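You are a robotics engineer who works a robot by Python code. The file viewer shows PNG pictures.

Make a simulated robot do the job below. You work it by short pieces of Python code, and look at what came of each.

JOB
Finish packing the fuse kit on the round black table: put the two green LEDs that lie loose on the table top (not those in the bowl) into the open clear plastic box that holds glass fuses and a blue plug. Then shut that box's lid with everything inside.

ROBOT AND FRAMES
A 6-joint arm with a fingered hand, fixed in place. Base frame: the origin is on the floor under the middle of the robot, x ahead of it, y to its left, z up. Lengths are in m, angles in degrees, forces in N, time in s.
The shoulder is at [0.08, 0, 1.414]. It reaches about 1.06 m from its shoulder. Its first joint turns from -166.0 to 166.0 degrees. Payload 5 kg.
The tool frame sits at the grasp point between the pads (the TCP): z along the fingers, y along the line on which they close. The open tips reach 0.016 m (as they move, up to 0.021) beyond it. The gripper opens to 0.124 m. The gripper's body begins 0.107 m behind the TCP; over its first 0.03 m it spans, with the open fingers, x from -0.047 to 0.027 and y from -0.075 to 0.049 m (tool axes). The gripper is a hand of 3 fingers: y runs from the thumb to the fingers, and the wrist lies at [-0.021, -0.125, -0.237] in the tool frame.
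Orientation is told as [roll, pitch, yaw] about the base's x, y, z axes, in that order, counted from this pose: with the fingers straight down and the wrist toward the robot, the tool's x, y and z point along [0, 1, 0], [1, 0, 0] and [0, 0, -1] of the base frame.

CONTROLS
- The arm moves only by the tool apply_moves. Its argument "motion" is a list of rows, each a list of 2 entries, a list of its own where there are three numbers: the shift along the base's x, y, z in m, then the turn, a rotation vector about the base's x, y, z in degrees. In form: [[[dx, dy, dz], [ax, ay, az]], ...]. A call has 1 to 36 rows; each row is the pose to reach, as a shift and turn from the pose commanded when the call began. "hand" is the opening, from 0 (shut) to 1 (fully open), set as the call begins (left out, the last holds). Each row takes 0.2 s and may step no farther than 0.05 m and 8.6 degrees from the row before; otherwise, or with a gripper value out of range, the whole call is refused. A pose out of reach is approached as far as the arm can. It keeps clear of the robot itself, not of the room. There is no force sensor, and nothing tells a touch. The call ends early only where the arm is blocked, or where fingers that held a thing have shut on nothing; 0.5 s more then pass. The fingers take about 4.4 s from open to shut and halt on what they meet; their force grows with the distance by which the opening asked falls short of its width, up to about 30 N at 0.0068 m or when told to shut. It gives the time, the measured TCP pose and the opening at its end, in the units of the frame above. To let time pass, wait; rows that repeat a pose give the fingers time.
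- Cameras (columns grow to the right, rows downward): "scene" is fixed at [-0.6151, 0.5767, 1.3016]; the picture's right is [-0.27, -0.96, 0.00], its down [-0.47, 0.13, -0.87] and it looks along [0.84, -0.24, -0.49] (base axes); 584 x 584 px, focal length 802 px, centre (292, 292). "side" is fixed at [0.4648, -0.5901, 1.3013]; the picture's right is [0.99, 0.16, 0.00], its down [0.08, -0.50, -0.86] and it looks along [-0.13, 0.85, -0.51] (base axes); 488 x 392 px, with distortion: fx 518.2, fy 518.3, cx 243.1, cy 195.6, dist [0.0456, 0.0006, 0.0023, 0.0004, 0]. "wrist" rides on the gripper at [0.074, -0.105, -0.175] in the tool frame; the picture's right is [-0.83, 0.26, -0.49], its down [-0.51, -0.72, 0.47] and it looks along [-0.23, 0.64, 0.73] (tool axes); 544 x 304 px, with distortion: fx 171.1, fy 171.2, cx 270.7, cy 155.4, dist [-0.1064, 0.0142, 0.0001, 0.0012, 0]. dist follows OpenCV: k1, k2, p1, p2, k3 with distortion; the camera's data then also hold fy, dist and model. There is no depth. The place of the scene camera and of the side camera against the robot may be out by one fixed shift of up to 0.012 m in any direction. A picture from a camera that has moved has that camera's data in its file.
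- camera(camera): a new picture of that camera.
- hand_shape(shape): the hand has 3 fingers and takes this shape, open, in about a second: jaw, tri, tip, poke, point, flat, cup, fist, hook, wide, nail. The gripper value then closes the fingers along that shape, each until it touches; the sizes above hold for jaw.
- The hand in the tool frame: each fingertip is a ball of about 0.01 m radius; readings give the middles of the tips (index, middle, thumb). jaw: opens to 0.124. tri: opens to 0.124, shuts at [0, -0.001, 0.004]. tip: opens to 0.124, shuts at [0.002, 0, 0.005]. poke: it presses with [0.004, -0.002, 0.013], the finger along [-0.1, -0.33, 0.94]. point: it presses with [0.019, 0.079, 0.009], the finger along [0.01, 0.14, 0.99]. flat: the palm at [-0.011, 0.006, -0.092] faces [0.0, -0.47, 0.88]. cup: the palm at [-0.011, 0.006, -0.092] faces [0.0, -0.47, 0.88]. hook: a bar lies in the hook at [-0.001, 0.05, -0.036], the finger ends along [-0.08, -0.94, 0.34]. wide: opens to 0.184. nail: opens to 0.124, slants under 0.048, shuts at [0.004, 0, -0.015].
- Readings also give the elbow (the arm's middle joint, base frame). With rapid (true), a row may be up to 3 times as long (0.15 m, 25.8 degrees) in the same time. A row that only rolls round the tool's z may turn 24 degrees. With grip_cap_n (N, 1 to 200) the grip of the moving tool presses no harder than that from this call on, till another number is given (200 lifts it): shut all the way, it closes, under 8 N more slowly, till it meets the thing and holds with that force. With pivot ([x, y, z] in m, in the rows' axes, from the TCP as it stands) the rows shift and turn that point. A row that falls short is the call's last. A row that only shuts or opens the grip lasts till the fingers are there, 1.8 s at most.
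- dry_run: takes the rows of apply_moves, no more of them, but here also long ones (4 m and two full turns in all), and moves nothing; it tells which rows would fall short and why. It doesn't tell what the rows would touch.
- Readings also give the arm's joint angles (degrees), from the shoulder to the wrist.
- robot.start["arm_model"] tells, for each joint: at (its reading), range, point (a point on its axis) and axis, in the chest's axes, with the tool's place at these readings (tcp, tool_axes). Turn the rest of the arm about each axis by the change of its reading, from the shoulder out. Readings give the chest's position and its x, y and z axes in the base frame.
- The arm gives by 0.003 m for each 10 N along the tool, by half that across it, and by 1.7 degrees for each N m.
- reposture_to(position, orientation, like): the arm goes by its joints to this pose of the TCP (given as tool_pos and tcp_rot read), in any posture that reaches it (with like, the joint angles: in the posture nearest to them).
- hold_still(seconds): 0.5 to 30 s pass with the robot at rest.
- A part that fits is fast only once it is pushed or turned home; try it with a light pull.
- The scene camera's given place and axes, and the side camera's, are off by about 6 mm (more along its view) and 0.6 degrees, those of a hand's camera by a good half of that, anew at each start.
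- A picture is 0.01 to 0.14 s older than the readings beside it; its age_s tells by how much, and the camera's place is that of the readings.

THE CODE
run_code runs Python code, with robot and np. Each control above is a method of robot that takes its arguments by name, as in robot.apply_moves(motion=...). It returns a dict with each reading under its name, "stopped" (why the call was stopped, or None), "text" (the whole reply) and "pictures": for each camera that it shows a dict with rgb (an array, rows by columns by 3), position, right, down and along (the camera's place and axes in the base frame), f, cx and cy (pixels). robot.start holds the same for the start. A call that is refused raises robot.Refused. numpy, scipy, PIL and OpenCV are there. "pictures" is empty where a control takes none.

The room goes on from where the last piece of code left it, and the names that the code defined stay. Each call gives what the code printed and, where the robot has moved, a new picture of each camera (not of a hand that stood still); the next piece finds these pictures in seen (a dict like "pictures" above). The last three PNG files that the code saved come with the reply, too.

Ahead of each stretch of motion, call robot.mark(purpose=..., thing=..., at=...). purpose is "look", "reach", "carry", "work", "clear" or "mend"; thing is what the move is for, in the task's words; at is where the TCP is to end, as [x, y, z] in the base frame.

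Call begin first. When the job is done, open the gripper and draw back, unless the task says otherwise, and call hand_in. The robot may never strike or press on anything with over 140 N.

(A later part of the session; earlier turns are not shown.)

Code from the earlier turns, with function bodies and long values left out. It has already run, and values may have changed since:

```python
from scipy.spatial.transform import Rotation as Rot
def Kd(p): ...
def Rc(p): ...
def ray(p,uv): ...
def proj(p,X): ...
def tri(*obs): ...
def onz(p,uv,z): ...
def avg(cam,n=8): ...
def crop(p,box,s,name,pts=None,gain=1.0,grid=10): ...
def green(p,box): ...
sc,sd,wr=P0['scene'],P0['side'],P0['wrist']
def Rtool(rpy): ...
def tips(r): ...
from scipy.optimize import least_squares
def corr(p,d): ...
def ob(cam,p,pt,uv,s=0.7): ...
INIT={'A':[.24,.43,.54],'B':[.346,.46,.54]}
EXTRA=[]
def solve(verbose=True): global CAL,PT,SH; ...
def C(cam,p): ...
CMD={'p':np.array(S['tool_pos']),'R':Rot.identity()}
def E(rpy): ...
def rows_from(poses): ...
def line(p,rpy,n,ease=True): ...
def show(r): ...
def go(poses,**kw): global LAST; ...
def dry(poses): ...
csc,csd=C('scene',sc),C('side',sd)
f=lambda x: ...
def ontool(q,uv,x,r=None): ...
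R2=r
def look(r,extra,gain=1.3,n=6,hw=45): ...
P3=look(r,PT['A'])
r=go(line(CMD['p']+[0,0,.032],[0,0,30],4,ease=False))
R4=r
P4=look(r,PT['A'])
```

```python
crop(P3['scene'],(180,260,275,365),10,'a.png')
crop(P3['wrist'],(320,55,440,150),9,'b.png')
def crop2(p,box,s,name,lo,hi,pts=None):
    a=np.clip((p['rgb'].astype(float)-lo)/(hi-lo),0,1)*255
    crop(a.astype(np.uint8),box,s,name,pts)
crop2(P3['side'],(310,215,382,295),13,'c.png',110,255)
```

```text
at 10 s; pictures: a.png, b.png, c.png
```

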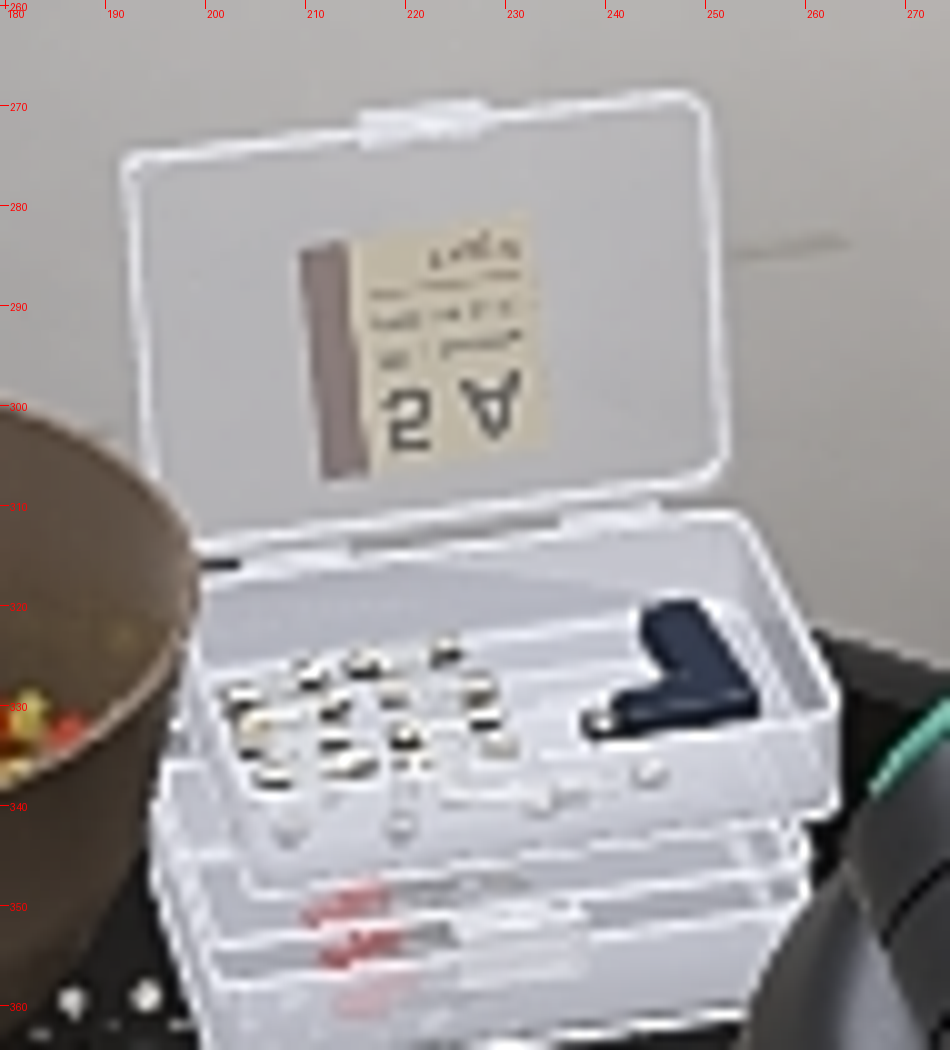

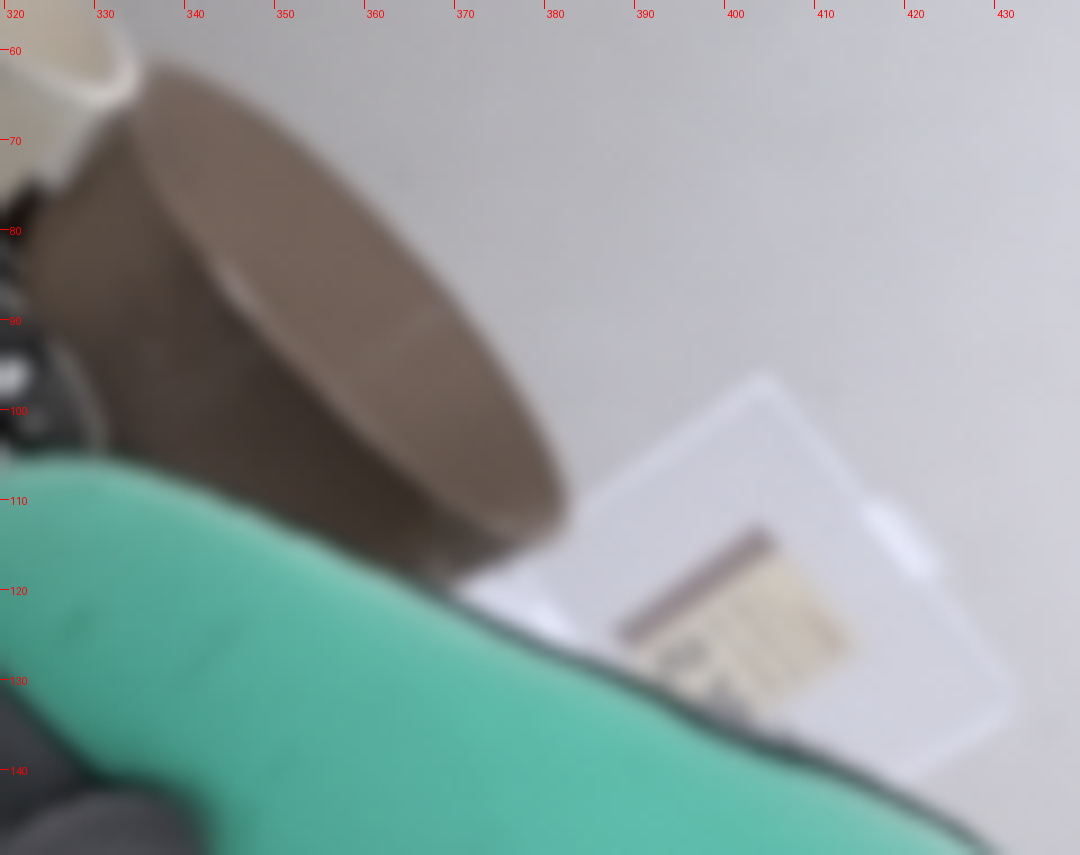

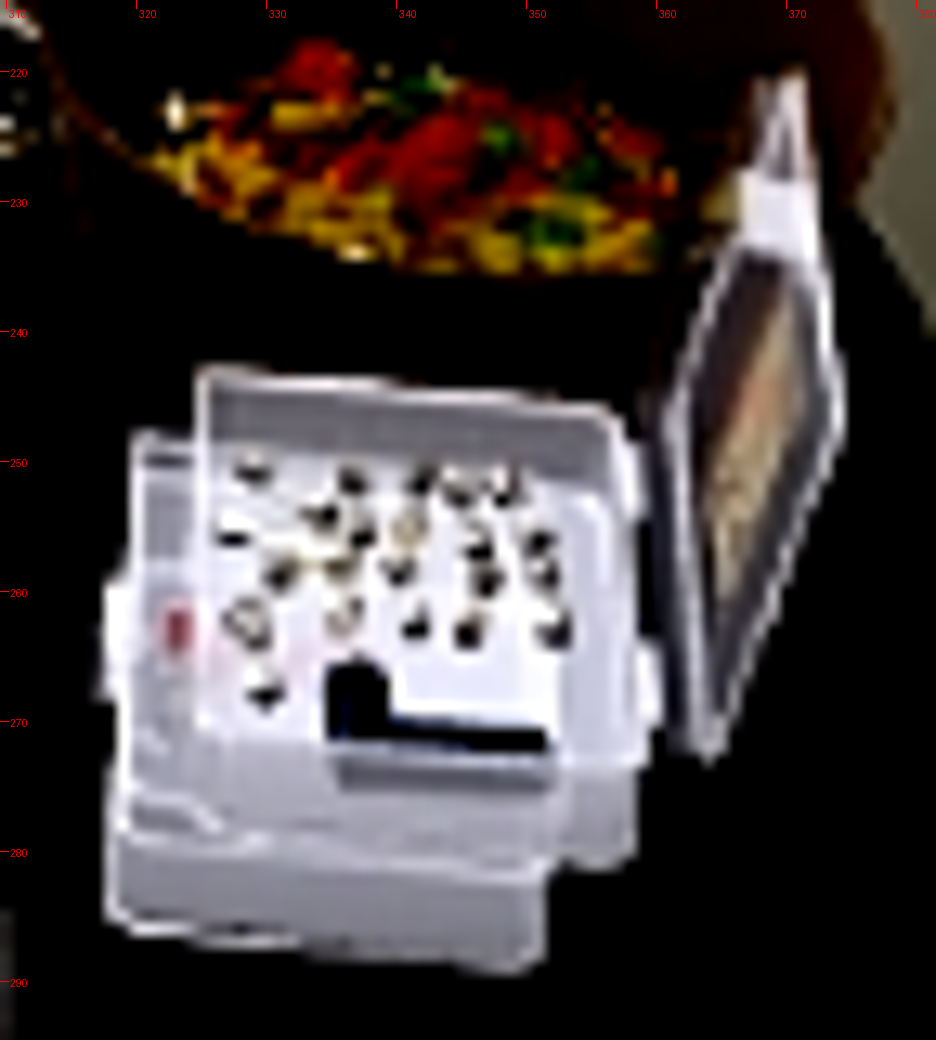

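```python
F={'fr':((263.7,330.3),(324.3,271),None),'br':((254.3,310),(359.3,273.6),None),'fl':((202,337.5),(324.8,242.8),None),
'h1':((240.3,311),(359.3,267),None),'h2':((209,315),(358,251.7),None),
'ltl':((191.5,275),(371,220),(404,95)),'ltr':((250,268.3),(374.4,245),(433.5,132.5)),'latch':((221.8,271.8),(369.3,231),(420,114.5)),
'lowfr':((260.7,360.2),(317.3,286),None),'botfr':((263.5,341),(324,279.3),None)}
for n,(a,b,c) in F.items():
    INIT[n]=list(tri((csc,a),(csd,b))[0]);ob('scene',sc,n,a,.8);ob('side',sd,n,b,.8)
    if c: ob('wrist',P3['wrist'],n,c,.8)
EXTRA.append(lambda pt:[(pt['A'][2]-.0027-pt['lowfr'][2])/.0007])
solve()
csc,csd=C('scene',sc),C('side',sd)
a=[(199.5,318),(105,322),(155,296.5),(150,344),(185,336.5)]
b=[(313,213),(378,222),(345,200.5),(350,236)]
f=lambda x:[np.linalg.norm(onz(q,uv,x[2])[:2]-x[:2])-x[3] for q,l in ((csc,a),(csd,b)) for uv in l]
o=least_squares(f,[.53,.47,.64,.07]);BOWL=o.x;print('bowl',o.x,np.round(o.fun,4))
print('plug',onz(csd,(335,266),.59),onz(csd,(351.5,271),.59),onz(csc,(238,331.5),.587),onz(csc,(255,329),.59))
print('leg end in tool',Rtool(R4['tcp_rot']).T@(tri((csc,(203.7,459)),(C('wrist',P4['wrist']),(247.5,176.7)))[0]-R4['tool_pos']))
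print('thumb joints',ontool(csd,(206.3,233.8),-.008,R4),ontool(csd,(201,222),-.011,R4),'middle',ontool(csd,(234.5,226.7),-.024,R4),ontool(csd,(220.2,224.7),-.022,R4),ontool(csd,(240,201),-.016,R4))
```

```text
scene A [0.1 0.1]
side A [0.1 0.1]
wrist A [-0.1  0.2]
scene B [ 0.  -0.1]
side B [0. 0.]
wrist B [-0.1  0.1]
scene [0.05  0.524 0.802] [-1.3 -1.3]
side [0.05  0.524 0.802] [ 0.1 -0.6]
side [0.195 0.507 0.798] [-0.3 -0. ]
wrist [0.194 0.533 0.8  ] [ 0.6 -0.8]
wrist [0.195 0.507 0.798] [-0.2  0. ]
wrist [0.05  0.524 0.802] [ 0.2 -0.9]
scene [0.254 0.437 0.608] [0.1 0.3]
scene [0.224 0.416 0.61 ] [ 0.1 -0.1]
side [0.224 0.416 0.61 ] [0.1 0.1]
side [0.244 0.41  0.65 ] [-0.3  0.6]
wrist [0.254 0.437 0.608] [-0.2 -0.2]
wrist [0.224 0.416 0.61 ] [0.2 0.5]
wrist A [ 0.  -0.1]
scene fr [0.2 0.3]
side fr [ 0.3 -0.3]
scene br [-0.3 -0.3]
side br [-0.3  0.4]
scene fl [0.5 0.7]
side fl [ 0.7 -1. ]
scene h1 [0. 0.]
side h1 [ 0. -0.]
scene h2 [0.1 0.1]
side h2 [ 0.1 -0.2]
scene ltl [-0.5 -0.3]
side ltl [-0.1 -0.4]
wrist ltl [0. 1.]
scene ltr [-0.6 -0.9]
side ltr [-0.7  1.2]
wrist ltr [ 0.  -0.2]
scene latch [-0.1 -0.1]
side latch [-0.2  0.5]
wrist latch [ 0.1 -0.2]
scene lowfr [ 0.1 -0.1]
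side lowfr [ 0.  -0.3]
scene botfr [0.3 0.4]
side botfr [ 0.4 -0.4]
scene [ 1.1 -3.1 -7.7] [ 0.47  0.41 -0.57]
side [-0.7  1.3  0.5] [ 0.13 -0.03  0.01]
wrist [3.3 0.5 1.6] [-0.17  0.06  0.12]
shift [-0.0024 -0.0023  0.0043] cost 15.656973990461042
A [0.2383 0.4258 0.5571] [0.9 0.6 1.1]
B [0.3437 0.4501 0.5571] [1.3 0.9 1.1]
fr [0.496  0.2991 0.6045] [2.1 1.6 1.8]
br [0.5679 0.2991 0.6049] [2.3 1.8 1.9]
fl [0.4958 0.4035 0.6061] [2.2 1.6 1.8]
h1 [0.5694 0.3234 0.6048] [2.3 1.7 1.9]
h2 [0.5687 0.379  0.6051] [2.4 1.7 1.9]
ltl [0.5894 0.4036 0.6768] [2.4 1.6 1.6]
ltr [0.5893 0.3014 0.6779] [2.3 1.6 1.6]
latch [0.5826 0.3517 0.6794] [2.3 1.6 1.6]
lowfr [0.4839 0.3078 0.5543] [2.  1.6 1.2]
botfr [0.4973 0.2992 0.5823] [2.1 1.6 1.8]
bowl [0.53784878 0.47858206 0.62972496 0.07771086] [-0.0004 -0.0004 -0.0005 -0.001   0.0023 -0.0018 -0.0003  0.0018  0.0002]
plug [0.51904139 0.33767914 0.59      ] [0.55444119 0.32585206 0.59      ] [0.53198615 0.33616062 0.587     ] [0.52784024 0.30709468 0.59      ]
leg end in tool [ 0.03522948 -0.00285711 -0.00632301]
thumb joints [-0.008  -0.0337 -0.0199] [-0.011  -0.0461 -0.0581] middle [-0.024   0.032  -0.0343] [-0.022  -0.0029 -0.0471] [-0.016   0.0494 -0.0973]
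at 10 s; pictures: none, as the robot has not moved
```

```python
print('index open',ontool(csc,(196,423.5),.016),ontool(csc,(184,403),.022),ontool(csd,(232,223),.0),ontool(csd,(240.5,236),.003,R2))
print('index shut',ontool(csc,(200.5,435),.017,R4),ontool(csc,(189,416),.023,R4),ontool(csd,(229,228.5),.0,R4),ontool(csd,(237,219.5),.003,R4))
def chain(l):
    o=[]
    for a,b in zip(l[:-1],l[1:]):
        for t in np.linspace(0,1,6): o.append(np.array(a)*(1-t)+np.array(b)*t)
    return o
HAND=np.array(chain([(.003,-.0165,-.016,.0115),(.001,-.040,-.021,.0115),(0,-.051,-.06,.014),(0,-.04,-.12,.02)])
 +chain([(.005,.0165,-.014,.0105),(.008,.034,-.02,.0105),(.012,.052,-.038,.012),(.012,.04,-.095,.013)])
 +chain([(-.013,.003,-.038,.01),(-.015,.04,-.035,.012),(-.018,.04,-.095,.014)]))
def seg(a,b,n=40): return np.linspace(a,b,n)
rim=np.vstack([seg((.497,.299,.605),(.497,.4035,.605)),seg((.567,.299,.605),(.567,.4035,.605)),seg((.497,.3,.605),(.567,.3,.605)),seg((.497,.403,.605),(.567,.403,.605))])
lid=np.vstack([seg((.575,y,.606),(.587,y,.677),20) for y in np.linspace(.3,.403,25)]+[seg((.578,.3,.679),(.578,.403,.679)),seg((.57,.3,.607),(.582,.3,.679)),seg((.57,.403,.607),(.582,.403,.679))])
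th=np.linspace(0,2*np.pi,200);bowl=np.c_[BOWL[0]+BOWL[3]*np.cos(th),BOWL[1]+BOWL[3]*np.sin(th),0*th+BOWL[2]]
from scipy.spatial import cKDTree
tree=cKDTree(np.vstack([rim,lid,bowl]))
for yaw in (30,15,0,-15,-30,-45,-60,-75,-90):
    best=None
    for pit in (0,):
        R=Rtool([0,pit,yaw]);H=HAND[:,:3]@R.T
        for z in np.arange(.585,.62,.001):
            for x in np.arange(.508,.54,.002):
                for y in np.arange(.335,.37,.003):
                    p=np.array([x,y,z]);e=p+R@[.036,-.003,-.006];h=p+R@[-.001,-.001,-.007]
                    if min(e[0],h[0])<.508 or e[1]>.394: continue
                    c=(tree.query(H+p)[0]-HAND[:,3]).min()
                    if c>.003 and (best is None or (z,-c)<best[:2]): best=(z,-c,x,y,pit)
            if best: break
    print(yaw,best and np.round(best,4))
```

```text
index open [ 0.016   0.0339 -0.0228] [ 0.022   0.05   -0.0526] [ 0.      0.0338 -0.0167] [ 0.003   0.0575 -0.0136]
index shut [ 0.017   0.0249 -0.0214] [ 0.023   0.0403 -0.0491] [ 0.      0.0264 -0.0155] [ 0.003   0.0484 -0.0346]
30 None
15 None
0 [ 0.604  -0.0036  0.512   0.335   0.    ]
-15 [ 0.604  -0.0037  0.51    0.344   0.    ]
-30 [ 0.603  -0.0032  0.514   0.335   0.    ]
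-45 [ 0.601  -0.0032  0.52    0.356   0.    ]
-60 [ 0.595  -0.0033  0.526   0.35    0.    ]
-75 [ 0.591 -0.003  0.524  0.344  0.   ]
-90 [ 0.595  -0.0037  0.51    0.344   0.    ]
at 10 s; pictures: none, as the robot has not moved
```

```python
def bez(ctrl,rpy,n,r0=0,r1=1):
    pts=[CMD['p']]+[np.array(c,float) for c in ctrl];dv=(E(rpy)*CMD['R'].inv()).as_rotvec();out=[]
    for i in range(1,n+1):
        t=i/n;s=t*t*(3-2*t);q=pts
        while len(q)>1:q=[a*(1-s)+b*s for a,b in zip(q[:-1],q[1:])]
        u=np.clip((t-r0)/(r1-r0),0,1);u=u*u*(3-2*u)
        out.append((q[0],Rot.from_rotvec(dv*u)*CMD['R']))
    return out
path=bez([(.25,.42,.65),(.49,.345,.68),(.522,.346,.622)],[0,0,-68],20)
d=robot.dry_run(motion=rows_from(path+[(np.array([.522,.346,.59]),E([0,0,-68]))]));print(d['text'])
if 'every row is in reach' in d['text']:
    r=go(path);R5=r
    P5=look(r,np.array([(PT['fr']+PT['h2'])/2]+[PT[n] for n in F]),gain=1,hw=56)
```

```text
would fall short: row 18, 19, 20, 21 (row 18: the arm is stretched; short by 0.008 m and 3.0 degrees; no clear posture reaches the last pose from here)
fingertips at the last pose, as now bent (base frame): [[0.53, 0.34, 0.604], [0.509, 0.344, 0.659], [0.52, 0.357, 0.606]]
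at 10 s; pictures: scene, wrist, side
```

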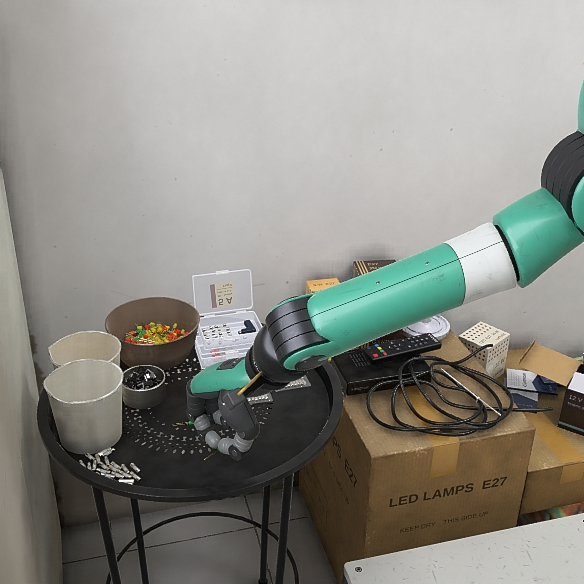

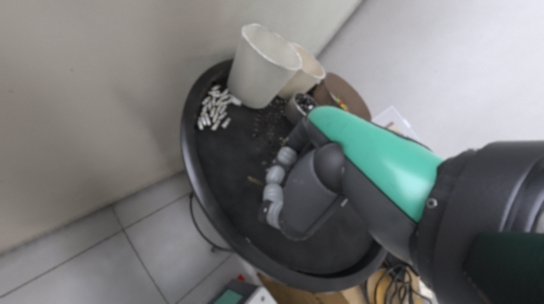

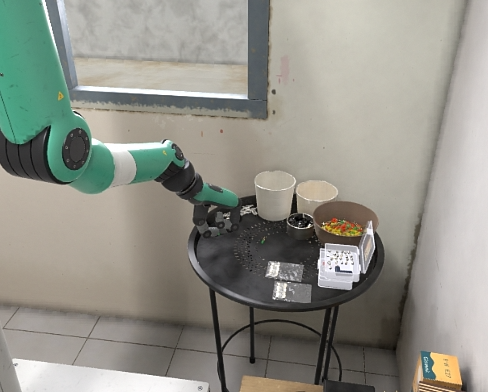

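```python
def wd(p,R): return np.linalg.norm(p+R@[-.021,-.125,-.237]-np.array([.08,0.001,1.414]))
print(wd(np.array([.522,.346,.59]),Rtool([0,0,-68])),wd(np.array([.62,.37,.64]),Rtool([0,0,0])))
G=np.array([(x,y,z) for z in np.arange(.588,.612,.002) for x in np.arange(.51,.552,.003) for y in np.arange(.338,.375,.004)])
out=[]
for yaw in (75,60,45,30,15,0,-15,-30,-45,-60,-70):
    best=None
    for pit in (-15,-8,0,8,15):
      for rol in (-25,-15,-8,0,8,15,25):
        R=Rtool([rol,pit,yaw]);H=HAND[:,:3]@R.T
        e=G+R@[.036,-.003,-.006];h=G+R@[-.001,-.001,-.007]
        w=np.linalg.norm(G+R@[-.021,-.125,-.237]-[.08,.001,1.414],axis=1)
        ok=(np.minimum(e[:,0],h[:,0])>.51)&(e[:,1]<.394)&(w<.775)&(e[:,2]>.591)
        g=G[ok]
        if not len(g): continue
        c=(tree.query((g[:,None]+H[None]).reshape(-1,3),workers=-1)[0].reshape(len(g),-1)-HAND[:,3]).min(1)
        s=(h[ok,2]*.75+e[ok,2]*.25)+.00005*(abs(pit)+abs(rol))-.2*c+(c<.003)
        i=s.argmin()
        if best is None or s[i]<best[0]: best=(s[i],rol,pit,*g[i],c[i],w[ok][i],h[ok][i,2],e[ok][i,2])
    print(yaw,best and np.round(best,4).tolist())
```

```text
0.8312396094202639 0.7626912874813766
75 [0.6094, -8.0, -15.0, 0.549, 0.354, 0.604, 0.0037, 0.7591, 0.6106, 0.6041]
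60 [0.6066, -15.0, -15.0, 0.546, 0.35, 0.602, 0.0035, 0.7365, 0.6085, 0.5978]
45 [0.6074, -25.0, -8.0, 0.543, 0.338, 0.604, 0.0034, 0.7321, 0.6106, 0.5939]
30 [0.6071, -25.0, 0.0, 0.531, 0.338, 0.604, 0.0039, 0.7443, 0.6108, 0.5942]
15 [0.6114, -8.0, -8.0, 0.525, 0.354, 0.606, 0.0033, 0.7332, 0.6129, 0.6065]
0 [0.6122, 0.0, -8.0, 0.519, 0.354, 0.606, 0.0035, 0.734, 0.6128, 0.6115]
-15 [0.6115, 8.0, 0.0, 0.513, 0.338, 0.604, 0.0038, 0.7239, 0.6108, 0.615]
-30 [0.61, 0.0, 0.0, 0.513, 0.354, 0.604, 0.0039, 0.7648, 0.611, 0.61]
-45 [0.6063, 8.0, 15.0, 0.513, 0.358, 0.598, 0.0039, 0.7538, 0.6048, 0.6094]
-60 [0.6016, 15.0, 15.0, 0.522, 0.366, 0.592, 0.0031, 0.7669, 0.5985, 0.6074]
-70 [0.6075, 15.0, 15.0, 0.519, 0.362, 0.598, 0.0035, 0.7696, 0.6045, 0.6134]
at 10 s; pictures: none, as the robot has not moved
```

```python
G=np.array([(x,y,z) for z in np.arange(.6,.61,.001) for x in np.arange(.52,.55,.002) for y in np.arange(.346,.36,.002)])
res=[]
for yaw in (45,30,20,10):
    for pit in (-12,-8,-4,0):
      for rol in (-25,-20,-15):
        R=Rtool([rol,pit,yaw]);H=HAND[:,:3]@R.T
        e=G+R@[.036,-.003,-.006];h=G+R@[-.001,-.001,-.007]
        c=(tree.query((G[:,None]+H[None]).reshape(-1,3),workers=-1)[0].reshape(len(G),-1)-HAND[:,3]).min(1)
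        s=(h[:,2]*.75+e[:,2]*.25)+.00005*(abs(pit)+abs(rol))-.2*c+(c<.0035)
        i=s.argmin();res.append((s[i],rol,pit,yaw,*G[i],c[i],wd(G[i],R),*e[i]))
for x in sorted(res)[:16]: print(np.round(x,4).tolist())
```

```text
[0.6084, -15.0, 0.0, 20.0, 0.522, 0.352, 0.604, 0.0036, 0.7403, 0.5068, 0.3851, 0.6005]
[0.6088, -20.0, 0.0, 20.0, 0.522, 0.348, 0.605, 0.0038, 0.7473, 0.5069, 0.3807, 0.5983]
[0.6088, -20.0, -4.0, 30.0, 0.532, 0.346, 0.605, 0.004, 0.7371, 0.5119, 0.3758, 0.5981]
[0.6091, -25.0, 0.0, 20.0, 0.524, 0.346, 0.606, 0.0041, 0.7576, 0.5092, 0.378, 0.5962]
[0.6093, -15.0, -4.0, 30.0, 0.53, 0.348, 0.605, 0.0044, 0.7299, 0.5095, 0.3781, 0.6013]
[0.6094, -15.0, 0.0, 30.0, 0.526, 0.346, 0.605, 0.0039, 0.7294, 0.5052, 0.376, 0.6015]
[0.6095, -15.0, -8.0, 45.0, 0.538, 0.346, 0.605, 0.004, 0.7239, 0.5106, 0.3699, 0.6011]
[0.6095, -15.0, -4.0, 20.0, 0.526, 0.346, 0.605, 0.0036, 0.7369, 0.511, 0.3792, 0.6013]
[0.6098, -20.0, -4.0, 20.0, 0.526, 0.35, 0.606, 0.0039, 0.7478, 0.5114, 0.3829, 0.5991]
[0.6102, -25.0, -4.0, 20.0, 0.526, 0.346, 0.607, 0.0041, 0.7566, 0.5118, 0.3783, 0.597]
[0.6103, -25.0, -12.0, 45.0, 0.544, 0.346, 0.607, 0.0038, 0.7348, 0.5185, 0.3702, 0.5968]
[0.6105, -15.0, -4.0, 10.0, 0.52, 0.35, 0.606, 0.0037, 0.7479, 0.511, 0.3853, 0.6023]
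[0.6108, -20.0, -4.0, 10.0, 0.52, 0.346, 0.607, 0.004, 0.7573, 0.5113, 0.3809, 0.6001]
[0.6109, -20.0, -8.0, 45.0, 0.54, 0.346, 0.607, 0.004, 0.7262, 0.5132, 0.3699, 0.6]
[0.6109, -20.0, -8.0, 30.0, 0.534, 0.35, 0.607, 0.0038, 0.7378, 0.5143, 0.3801, 0.6]
[0.611, -20.0, -12.0, 45.0, 0.542, 0.346, 0.607, 0.0039, 0.7285, 0.5155, 0.3703, 0.5998]
at 10 s; pictures: none, as the robot has not moved
```

```python
REL=[-20,-4,30]
robot.mark(purpose='carry',thing='first loose green LED',at=[0.532,0.346,0.605])
path=bez([(.255,.42,.645),(.47,.345,.67),(.523,.346,.622)],REL,16)
d=robot.dry_run(motion=rows_from(path+[(np.array([.532,.346,.60]),E(REL))]));print(d['text'])
if 'every row is in reach' in d['text']:
    r=go(path);R5=r
    P5=look(r,np.array([(PT['fr']+PT['h2'])/2]+[PT[n] for n in F]),gain=1,hw=56)
```

```text
every row is in reach
fingertips at the last pose, as now bent (base frame): [[0.533, 0.358, 0.612], [0.519, 0.352, 0.669], [0.517, 0.347, 0.613]]
{'stopped': None, 'clock': 13.4, 'tool_pos': [0.5225, 0.3463, 0.6209], 'tcp_rot': [-20.0, -3.7, 30.1], 'gripper_width': 0.0, 'fingertips': [[0.0067, 0.0088, -0.0139], [-0.0117, -0.0034, -0.0691], [0.003, -0.0112, -0.0154]], 'joint angles': [-48.3, 9.7, 0.0, 59.6, -44.3, -41.5, 38.8]}
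[[0.524  0.3599 0.6322]
 [0.5094 0.3533 0.6895]
 [0.508  0.3473 0.6336]] mid [0.516  0.3536 0.6329]
scene [[224.6, 312.8], [229.4, 286.3], [234.0, 315.8], [236.1, 322.7], [263.9, 330.6], [254.0, 309.7], [202.5, 338.2], [240.3, 311.0], [209.1, 315.1], [191.0, 274.7], [249.4, 267.4], [221.7, 271.7], [260.8, 360.1], [263.8, 341.4]]
side [[339.0, 244.7], [334.5, 224.0], [331.6, 246.9], [341.8, 260.8], [324.6, 270.7], [359.0, 274.0], [325.5, 241.8], [359.3, 267.0], [358.1, 251.5], [370.9, 219.6], [373.7, 246.2], [369.1, 231.5], [317.3, 285.7], [324.4, 278.9]]
wrist [[271.6, 176.8], [313.3, 174.3], [270.4, 192.1], [265.6, 193.2], [264.1, 236.1], [288.6, 205.1], [225.9, 157.8], [282.4, 190.8], [266.8, 158.1], [306.5, 120.9], [336.4, 187.4], [322.4, 156.3], [228.6, 237.6], [251.9, 236.0]]
at 13 s; pictures: scene, wrist, side, a.png, b.png, c.png
```

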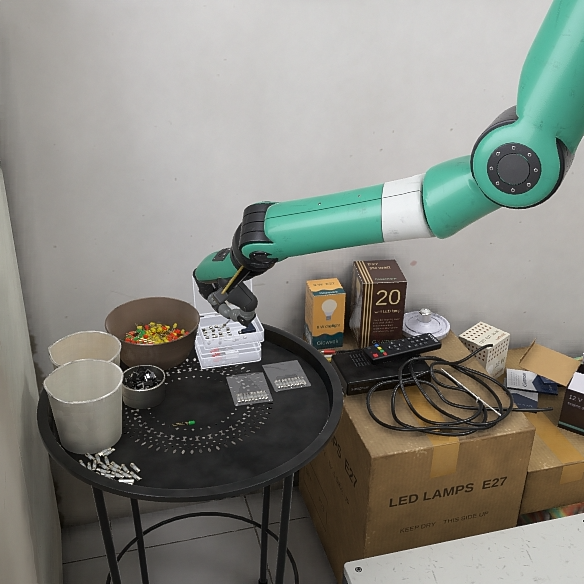

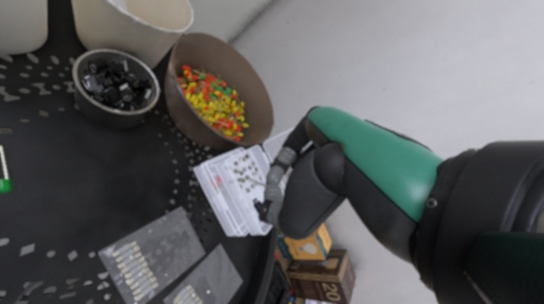

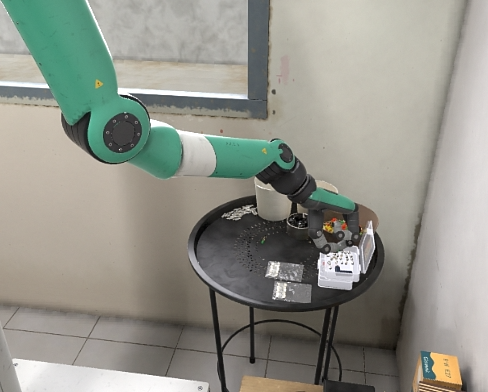

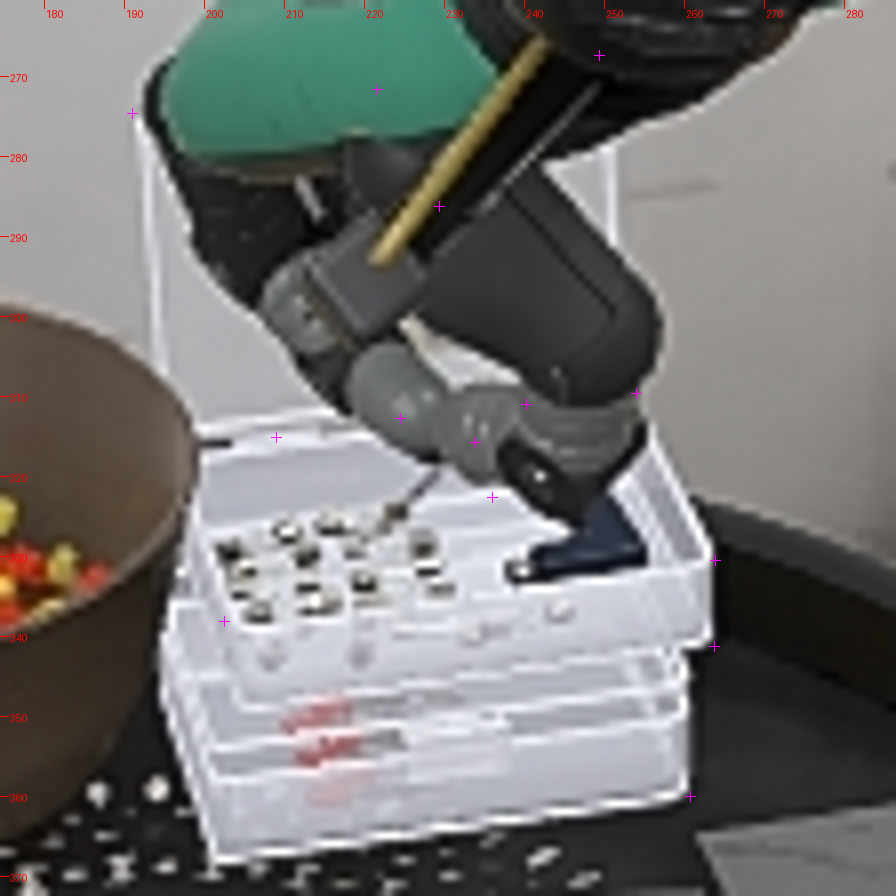

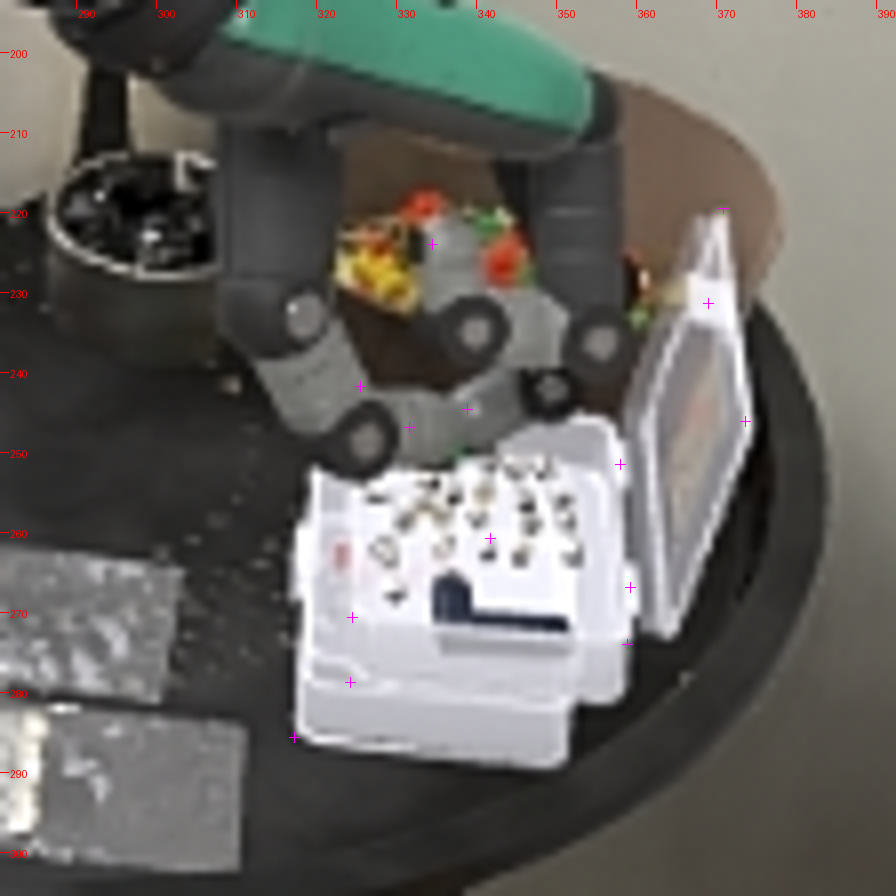

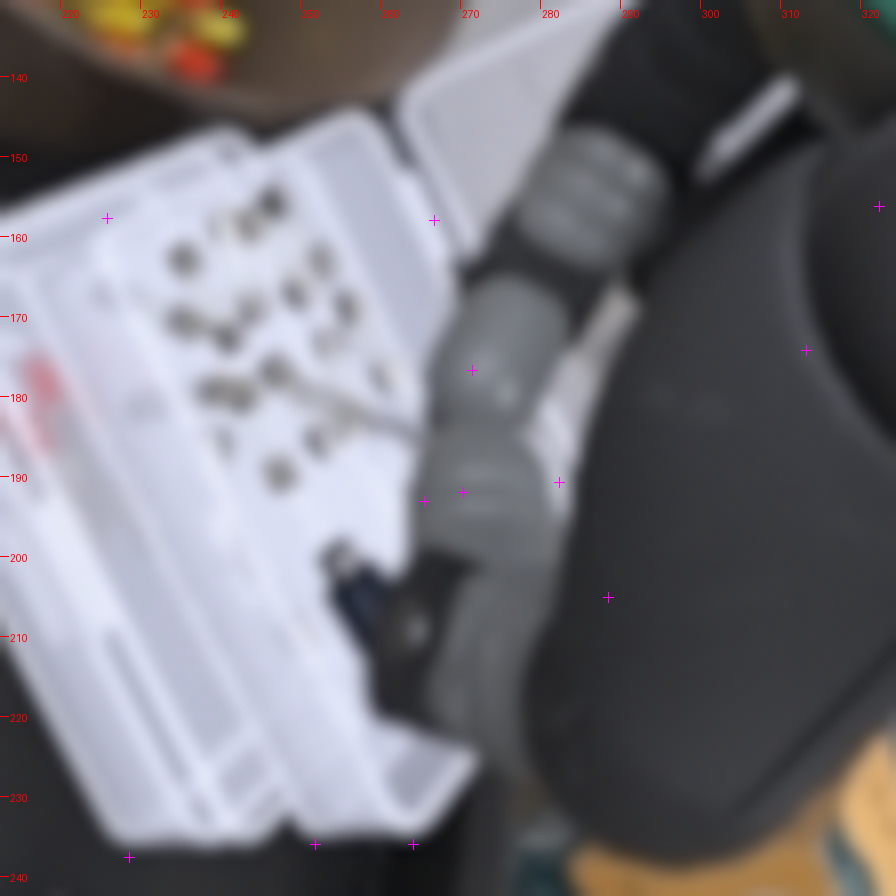

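```python
def tl(n,r): return (n,np.array(r['tool_pos']),Rtool(r['tcp_rot']))
INIT.update({'tj':[-.008,-.034,-.02],'tm':[-.011,-.046,-.058],'mm':[-.024,.032,-.034],'md':[-.022,-.003,-.047],'tjp':[.009,-.034,-.02]})
for n,a,b in (('tj',(206.3,233.8),(326,248.3)),('tm',(201,222),(318.5,233.2)),('mm',(234.5,226.7),(355.4,236.2)),('md',(220.2,224.7),(340,234.8))):
    ob('side',sd,tl(n,R4),a,.4);ob('side',sd,tl(n,R5),b,.4)
ob('scene',sc,tl('tjp',R4),(234,452),.6);ob('scene',sc,tl('tjp',R5),(241.6,320.8),.6)
ob('wrist',P5['wrist'],tl('tjp',R5),(263.5,210),1)
T5=tips(R5);T4=tips(R4)
ob('scene',sc,T5[0],(225,311.3),.7);ob('scene',sc,T5[2],(234.6,315),.7)
ob('side',sd,T5[2],(333.2,247),.7)
w5=P5['wrist']
for n,uv in (('fr',(264.5,235.3)),('fl',(223.5,158.5)),('h2',(265.3,158)),('lowfr',(227,236.7)),('botfr',(250,235.3))): ob('wrist',w5,n,uv,.8)
solve(False)
csc,csd=C('scene',sc),C('side',sd)
print(proj(C('wrist',w5),PT['B']),green(w5,(0,174,16,198)))
crop(w5,(0,130,70,210),10,'a.png',proj(C('wrist',w5),PT['B']))
crop2(w5,(185,120,300,245),8,'b.png',120,245,proj(C('wrist',w5),[PT[n] for n in F]))
```

```text
scene [ 2.3 -4.5 -3. ] [ 0.39  0.34 -0.76]
side [-1.4  1.1  8.2] [ 0.14 -0.08 -0.02]
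wrist [3.3 0.1 1.8] [-0.26  0.01  0.05]
shift [-0.0016 -0.0016  0.0033] cost 23.630871285331647
A [0.2379 0.4259 0.5574] [0.8 0.5 0.9]
B [0.3424 0.4503 0.5574] [1.1 0.8 0.9]
fr [0.4952 0.3004 0.6053] [1.3 1.  1.3]
br [0.5653 0.3008 0.6049] [1.7 1.4 1.6]
fl [0.4929 0.4042 0.6057] [1.5 0.8 1.5]
h1 [0.5668 0.325  0.6048] [1.7 1.4 1.6]
h2 [0.5659 0.3802 0.6048] [1.8 1.  1.4]
ltl [0.5865 0.4046 0.6764] [1.8 1.2 1.3]
ltr [0.5866 0.303  0.6776] [1.7 1.2 1.3]
latch [0.5799 0.353  0.6791] [1.7 1.2 1.3]
lowfr [0.4821 0.3099 0.5546] [1.2 1.  1. ]
botfr [0.4954 0.3013 0.5821] [1.3 1.  1.4]
tj [-0.0139 -0.0352 -0.0244] [4.1 1.7 2.3]
tm [-0.0165 -0.0477 -0.0621] [4.  1.7 2.2]
mm [-0.0267  0.0305 -0.0366] [4.  2.  2.3]
md [-0.024  -0.0034 -0.0485] [4.  1.8 2.3]
tjp [ 0.0085 -0.0363 -0.0225] [1.7 2.1 2.8]
[[4.33564984e-02 1.85870605e+02]] [  5.06742709 185.24992781]
at 13 s; pictures: a.png, b.png
```

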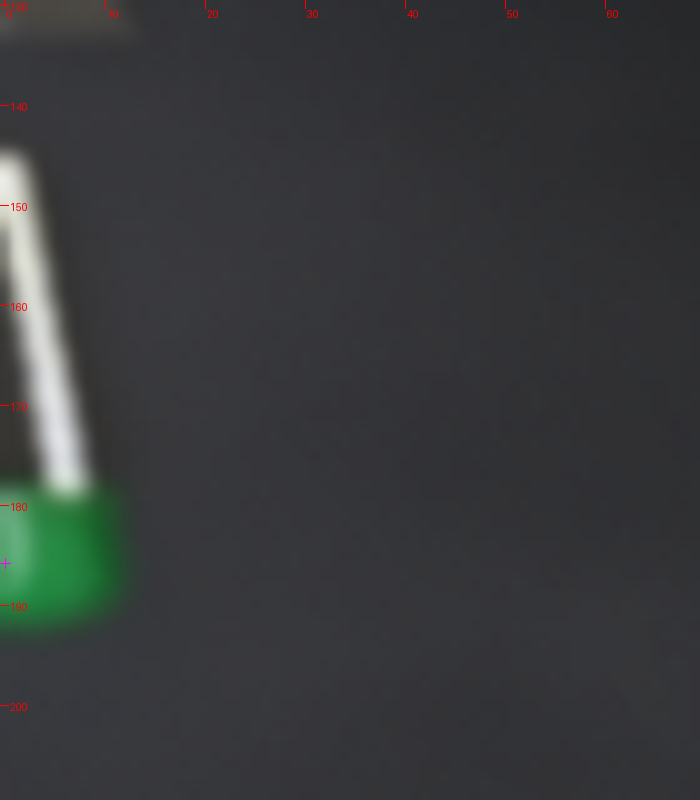

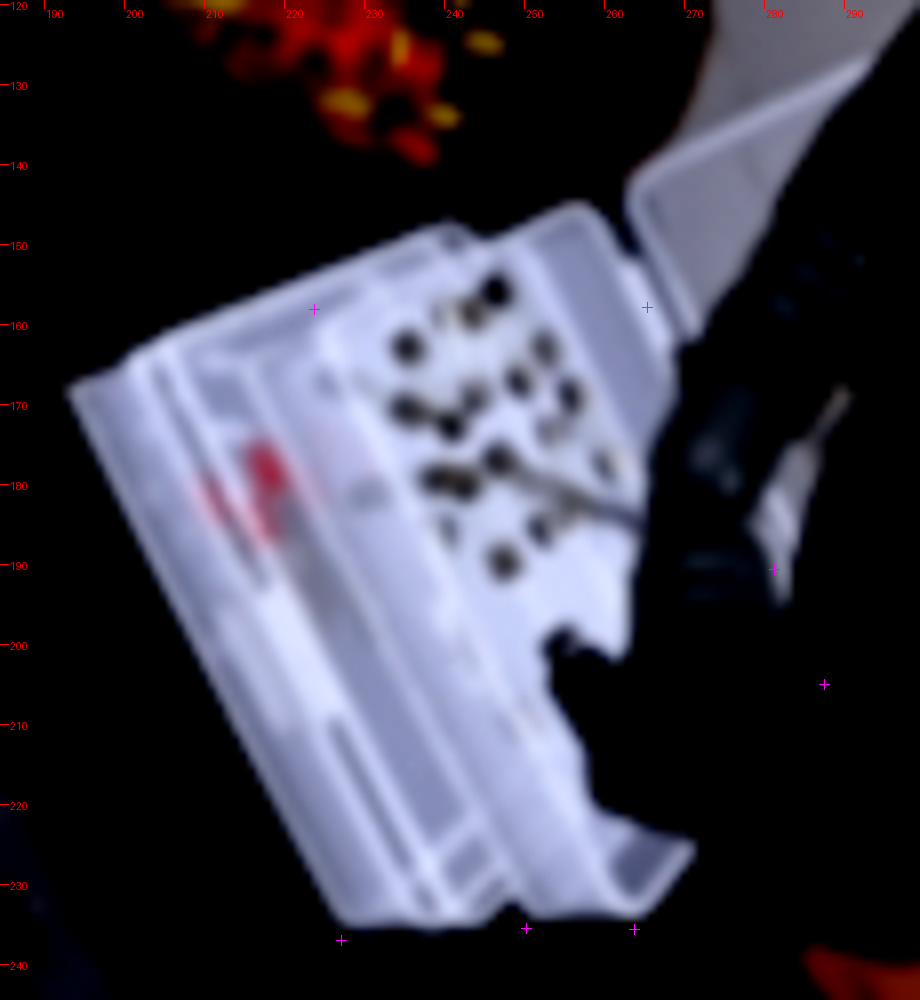

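```python
DROP=np.array([.529,.347,.606])
r=go(line(DROP,REL,5));R6=r
P6=look(r,np.array([(PT['fr']+PT['h2'])/2]+[PT[n] for n in F]),gain=1,hw=56)
```

```text
{'stopped': None, 'clock': 14.7, 'tool_pos': [0.5289, 0.347, 0.6067], 'tcp_rot': [-20.0, -3.8, 30.1], 'gripper_width': 0.0, 'fingertips': [[0.0067, 0.0088, -0.0139], [-0.0117, -0.0034, -0.0691], [0.003, -0.0112, -0.0154]], 'joint angles': [-48.0, 11.9, 0.0, 53.8, -47.2, -38.8, 42.5]}
[[0.5303 0.3606 0.618 ]
 [0.5157 0.3539 0.6753]
 [0.5144 0.3479 0.6194]] mid [0.5224 0.3543 0.6187]
scene [[224.1, 317.4], [229.0, 291.3], [233.5, 320.5], [236.1, 322.5], [263.9, 329.9], [254.1, 309.7], [202.7, 338.5], [240.3, 311.0], [209.1, 315.3], [191.2, 274.6], [249.6, 267.4], [221.8, 271.6], [260.4, 360.2], [263.4, 341.6]]
side [[342.4, 250.4], [338.0, 229.9], [335.1, 252.7], [342.0, 260.8], [325.2, 270.5], [359.0, 274.0], [325.2, 242.0], [359.3, 267.0], [358.0, 251.6], [370.9, 219.5], [373.7, 246.1], [369.1, 231.4], [317.4, 285.6], [324.5, 278.9]]
wrist [[272.8, 177.5], [314.5, 175.3], [271.6, 192.8], [271.7, 194.3], [271.6, 239.8], [294.8, 206.8], [229.2, 157.3], [288.3, 191.7], [271.8, 157.3], [314.6, 117.9], [345.9, 188.2], [331.6, 155.3], [232.1, 241.1], [256.7, 239.5]]
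at 15 s; pictures: scene, wrist, side, a.png, b.png, c.png
```

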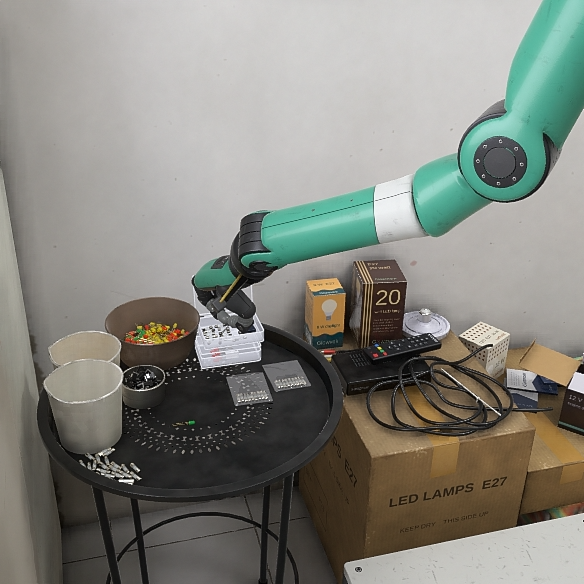

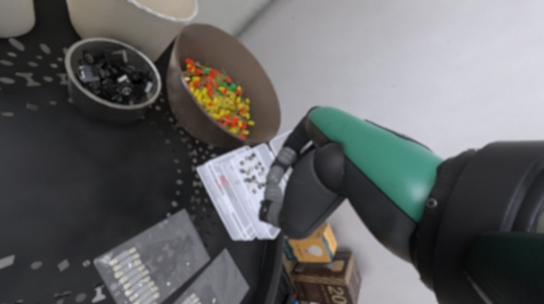

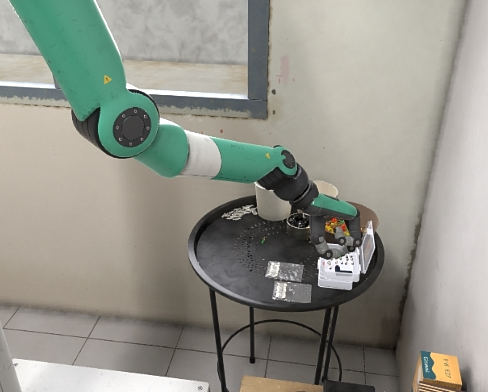

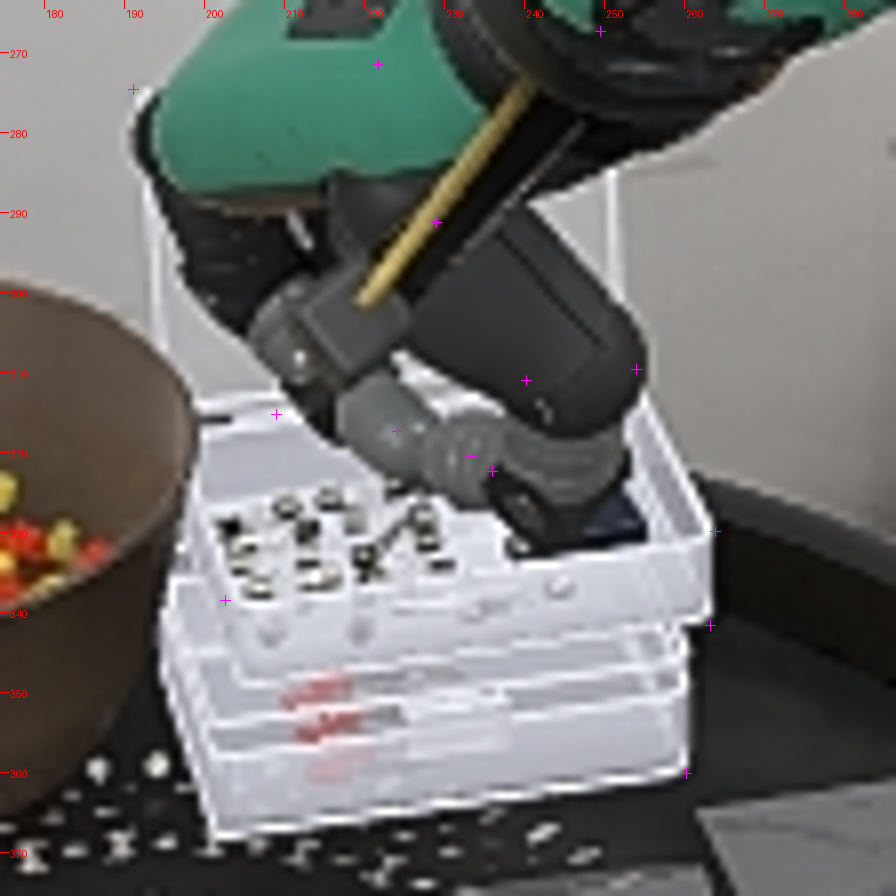

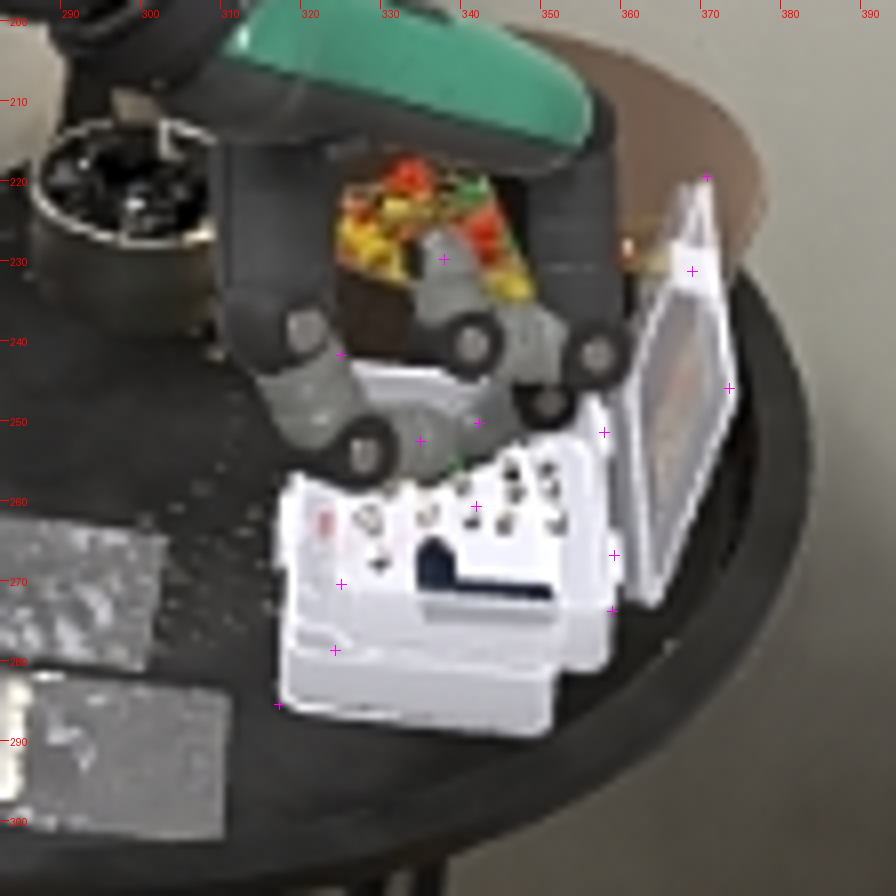

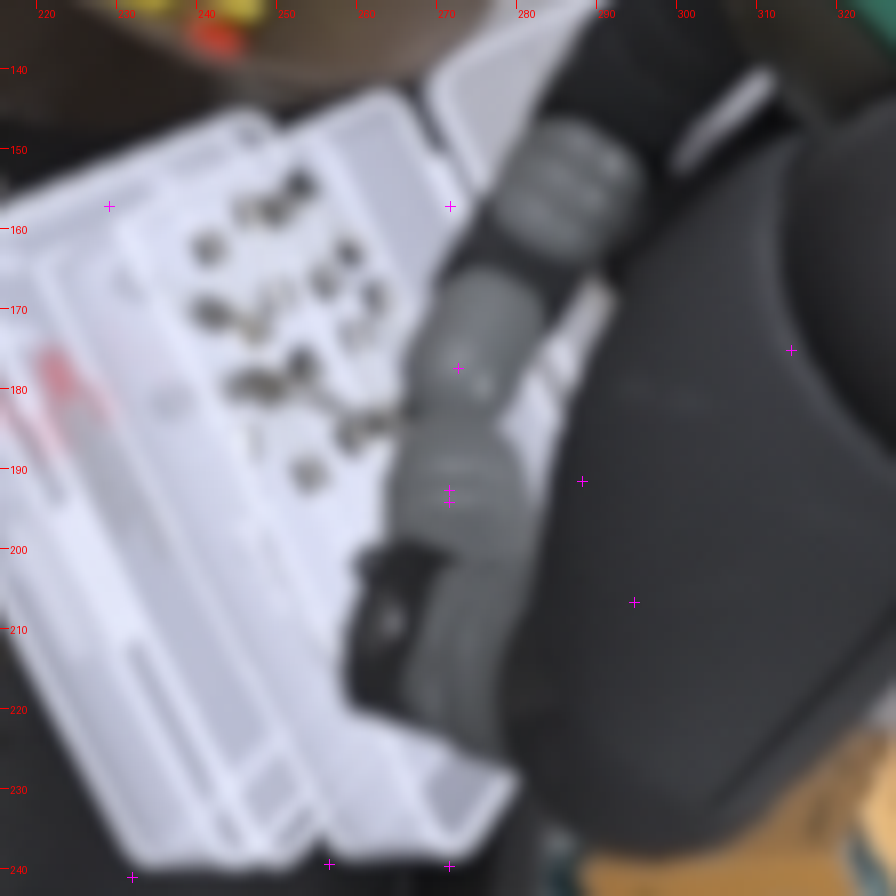

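```python
robot.mark(purpose='clear',thing='first loose green LED',at=list(map(float,DROP)))
r=go([(CMD['p'],CMD['R'])],hand=0.0135/0.124);R7=r
P7=look(r,np.array([(PT['fr']+PT['h2'])/2]+[PT[n] for n in F]),gain=1,hw=56)
```

```text
{'stopped': None, 'clock': 16.1, 'tool_pos': [0.5288, 0.3469, 0.6068], 'tcp_rot': [-20.0, -3.8, 30.1], 'gripper_width': 0.0129, 'fingertips': [[0.0046, 0.017, -0.0143], [-0.0122, -0.0043, -0.0586], [0.0037, -0.0184, -0.0163]], 'joint angles': [-48.0, 11.9, 0.0, 53.8, -47.1, -38.8, 42.5]}
[[0.5382 0.363  0.6198]
 [0.5174 0.3502 0.6656]
 [0.5076 0.3451 0.6196]] mid [0.5229 0.354  0.6197]
scene [[221.8, 314.4], [231.2, 295.7], [236.0, 322.2], [236.1, 322.5], [263.9, 329.9], [254.1, 309.7], [202.7, 338.5], [240.3, 311.0], [209.1, 315.3], [191.2, 274.6], [249.6, 267.4], [221.8, 271.6], [260.4, 360.2], [263.4, 341.6]]
side [[346.1, 249.5], [338.4, 234.7], [331.9, 253.1], [342.0, 260.8], [325.2, 270.5], [359.0, 274.0], [325.2, 242.0], [359.3, 267.0], [358.0, 251.6], [370.9, 219.5], [373.7, 246.1], [369.1, 231.4], [317.4, 285.6], [324.5, 278.9]]
wrist [[276.0, 172.8], [307.6, 180.2], [269.8, 197.7], [271.7, 194.1], [271.6, 239.6], [294.8, 206.6], [229.2, 157.2], [288.3, 191.5], [271.8, 157.2], [314.5, 117.7], [345.8, 188.0], [331.5, 155.1], [232.1, 240.9], [256.7, 239.3]]
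at 16 s; pictures: scene, wrist, side, a.png, b.png, c.png
```

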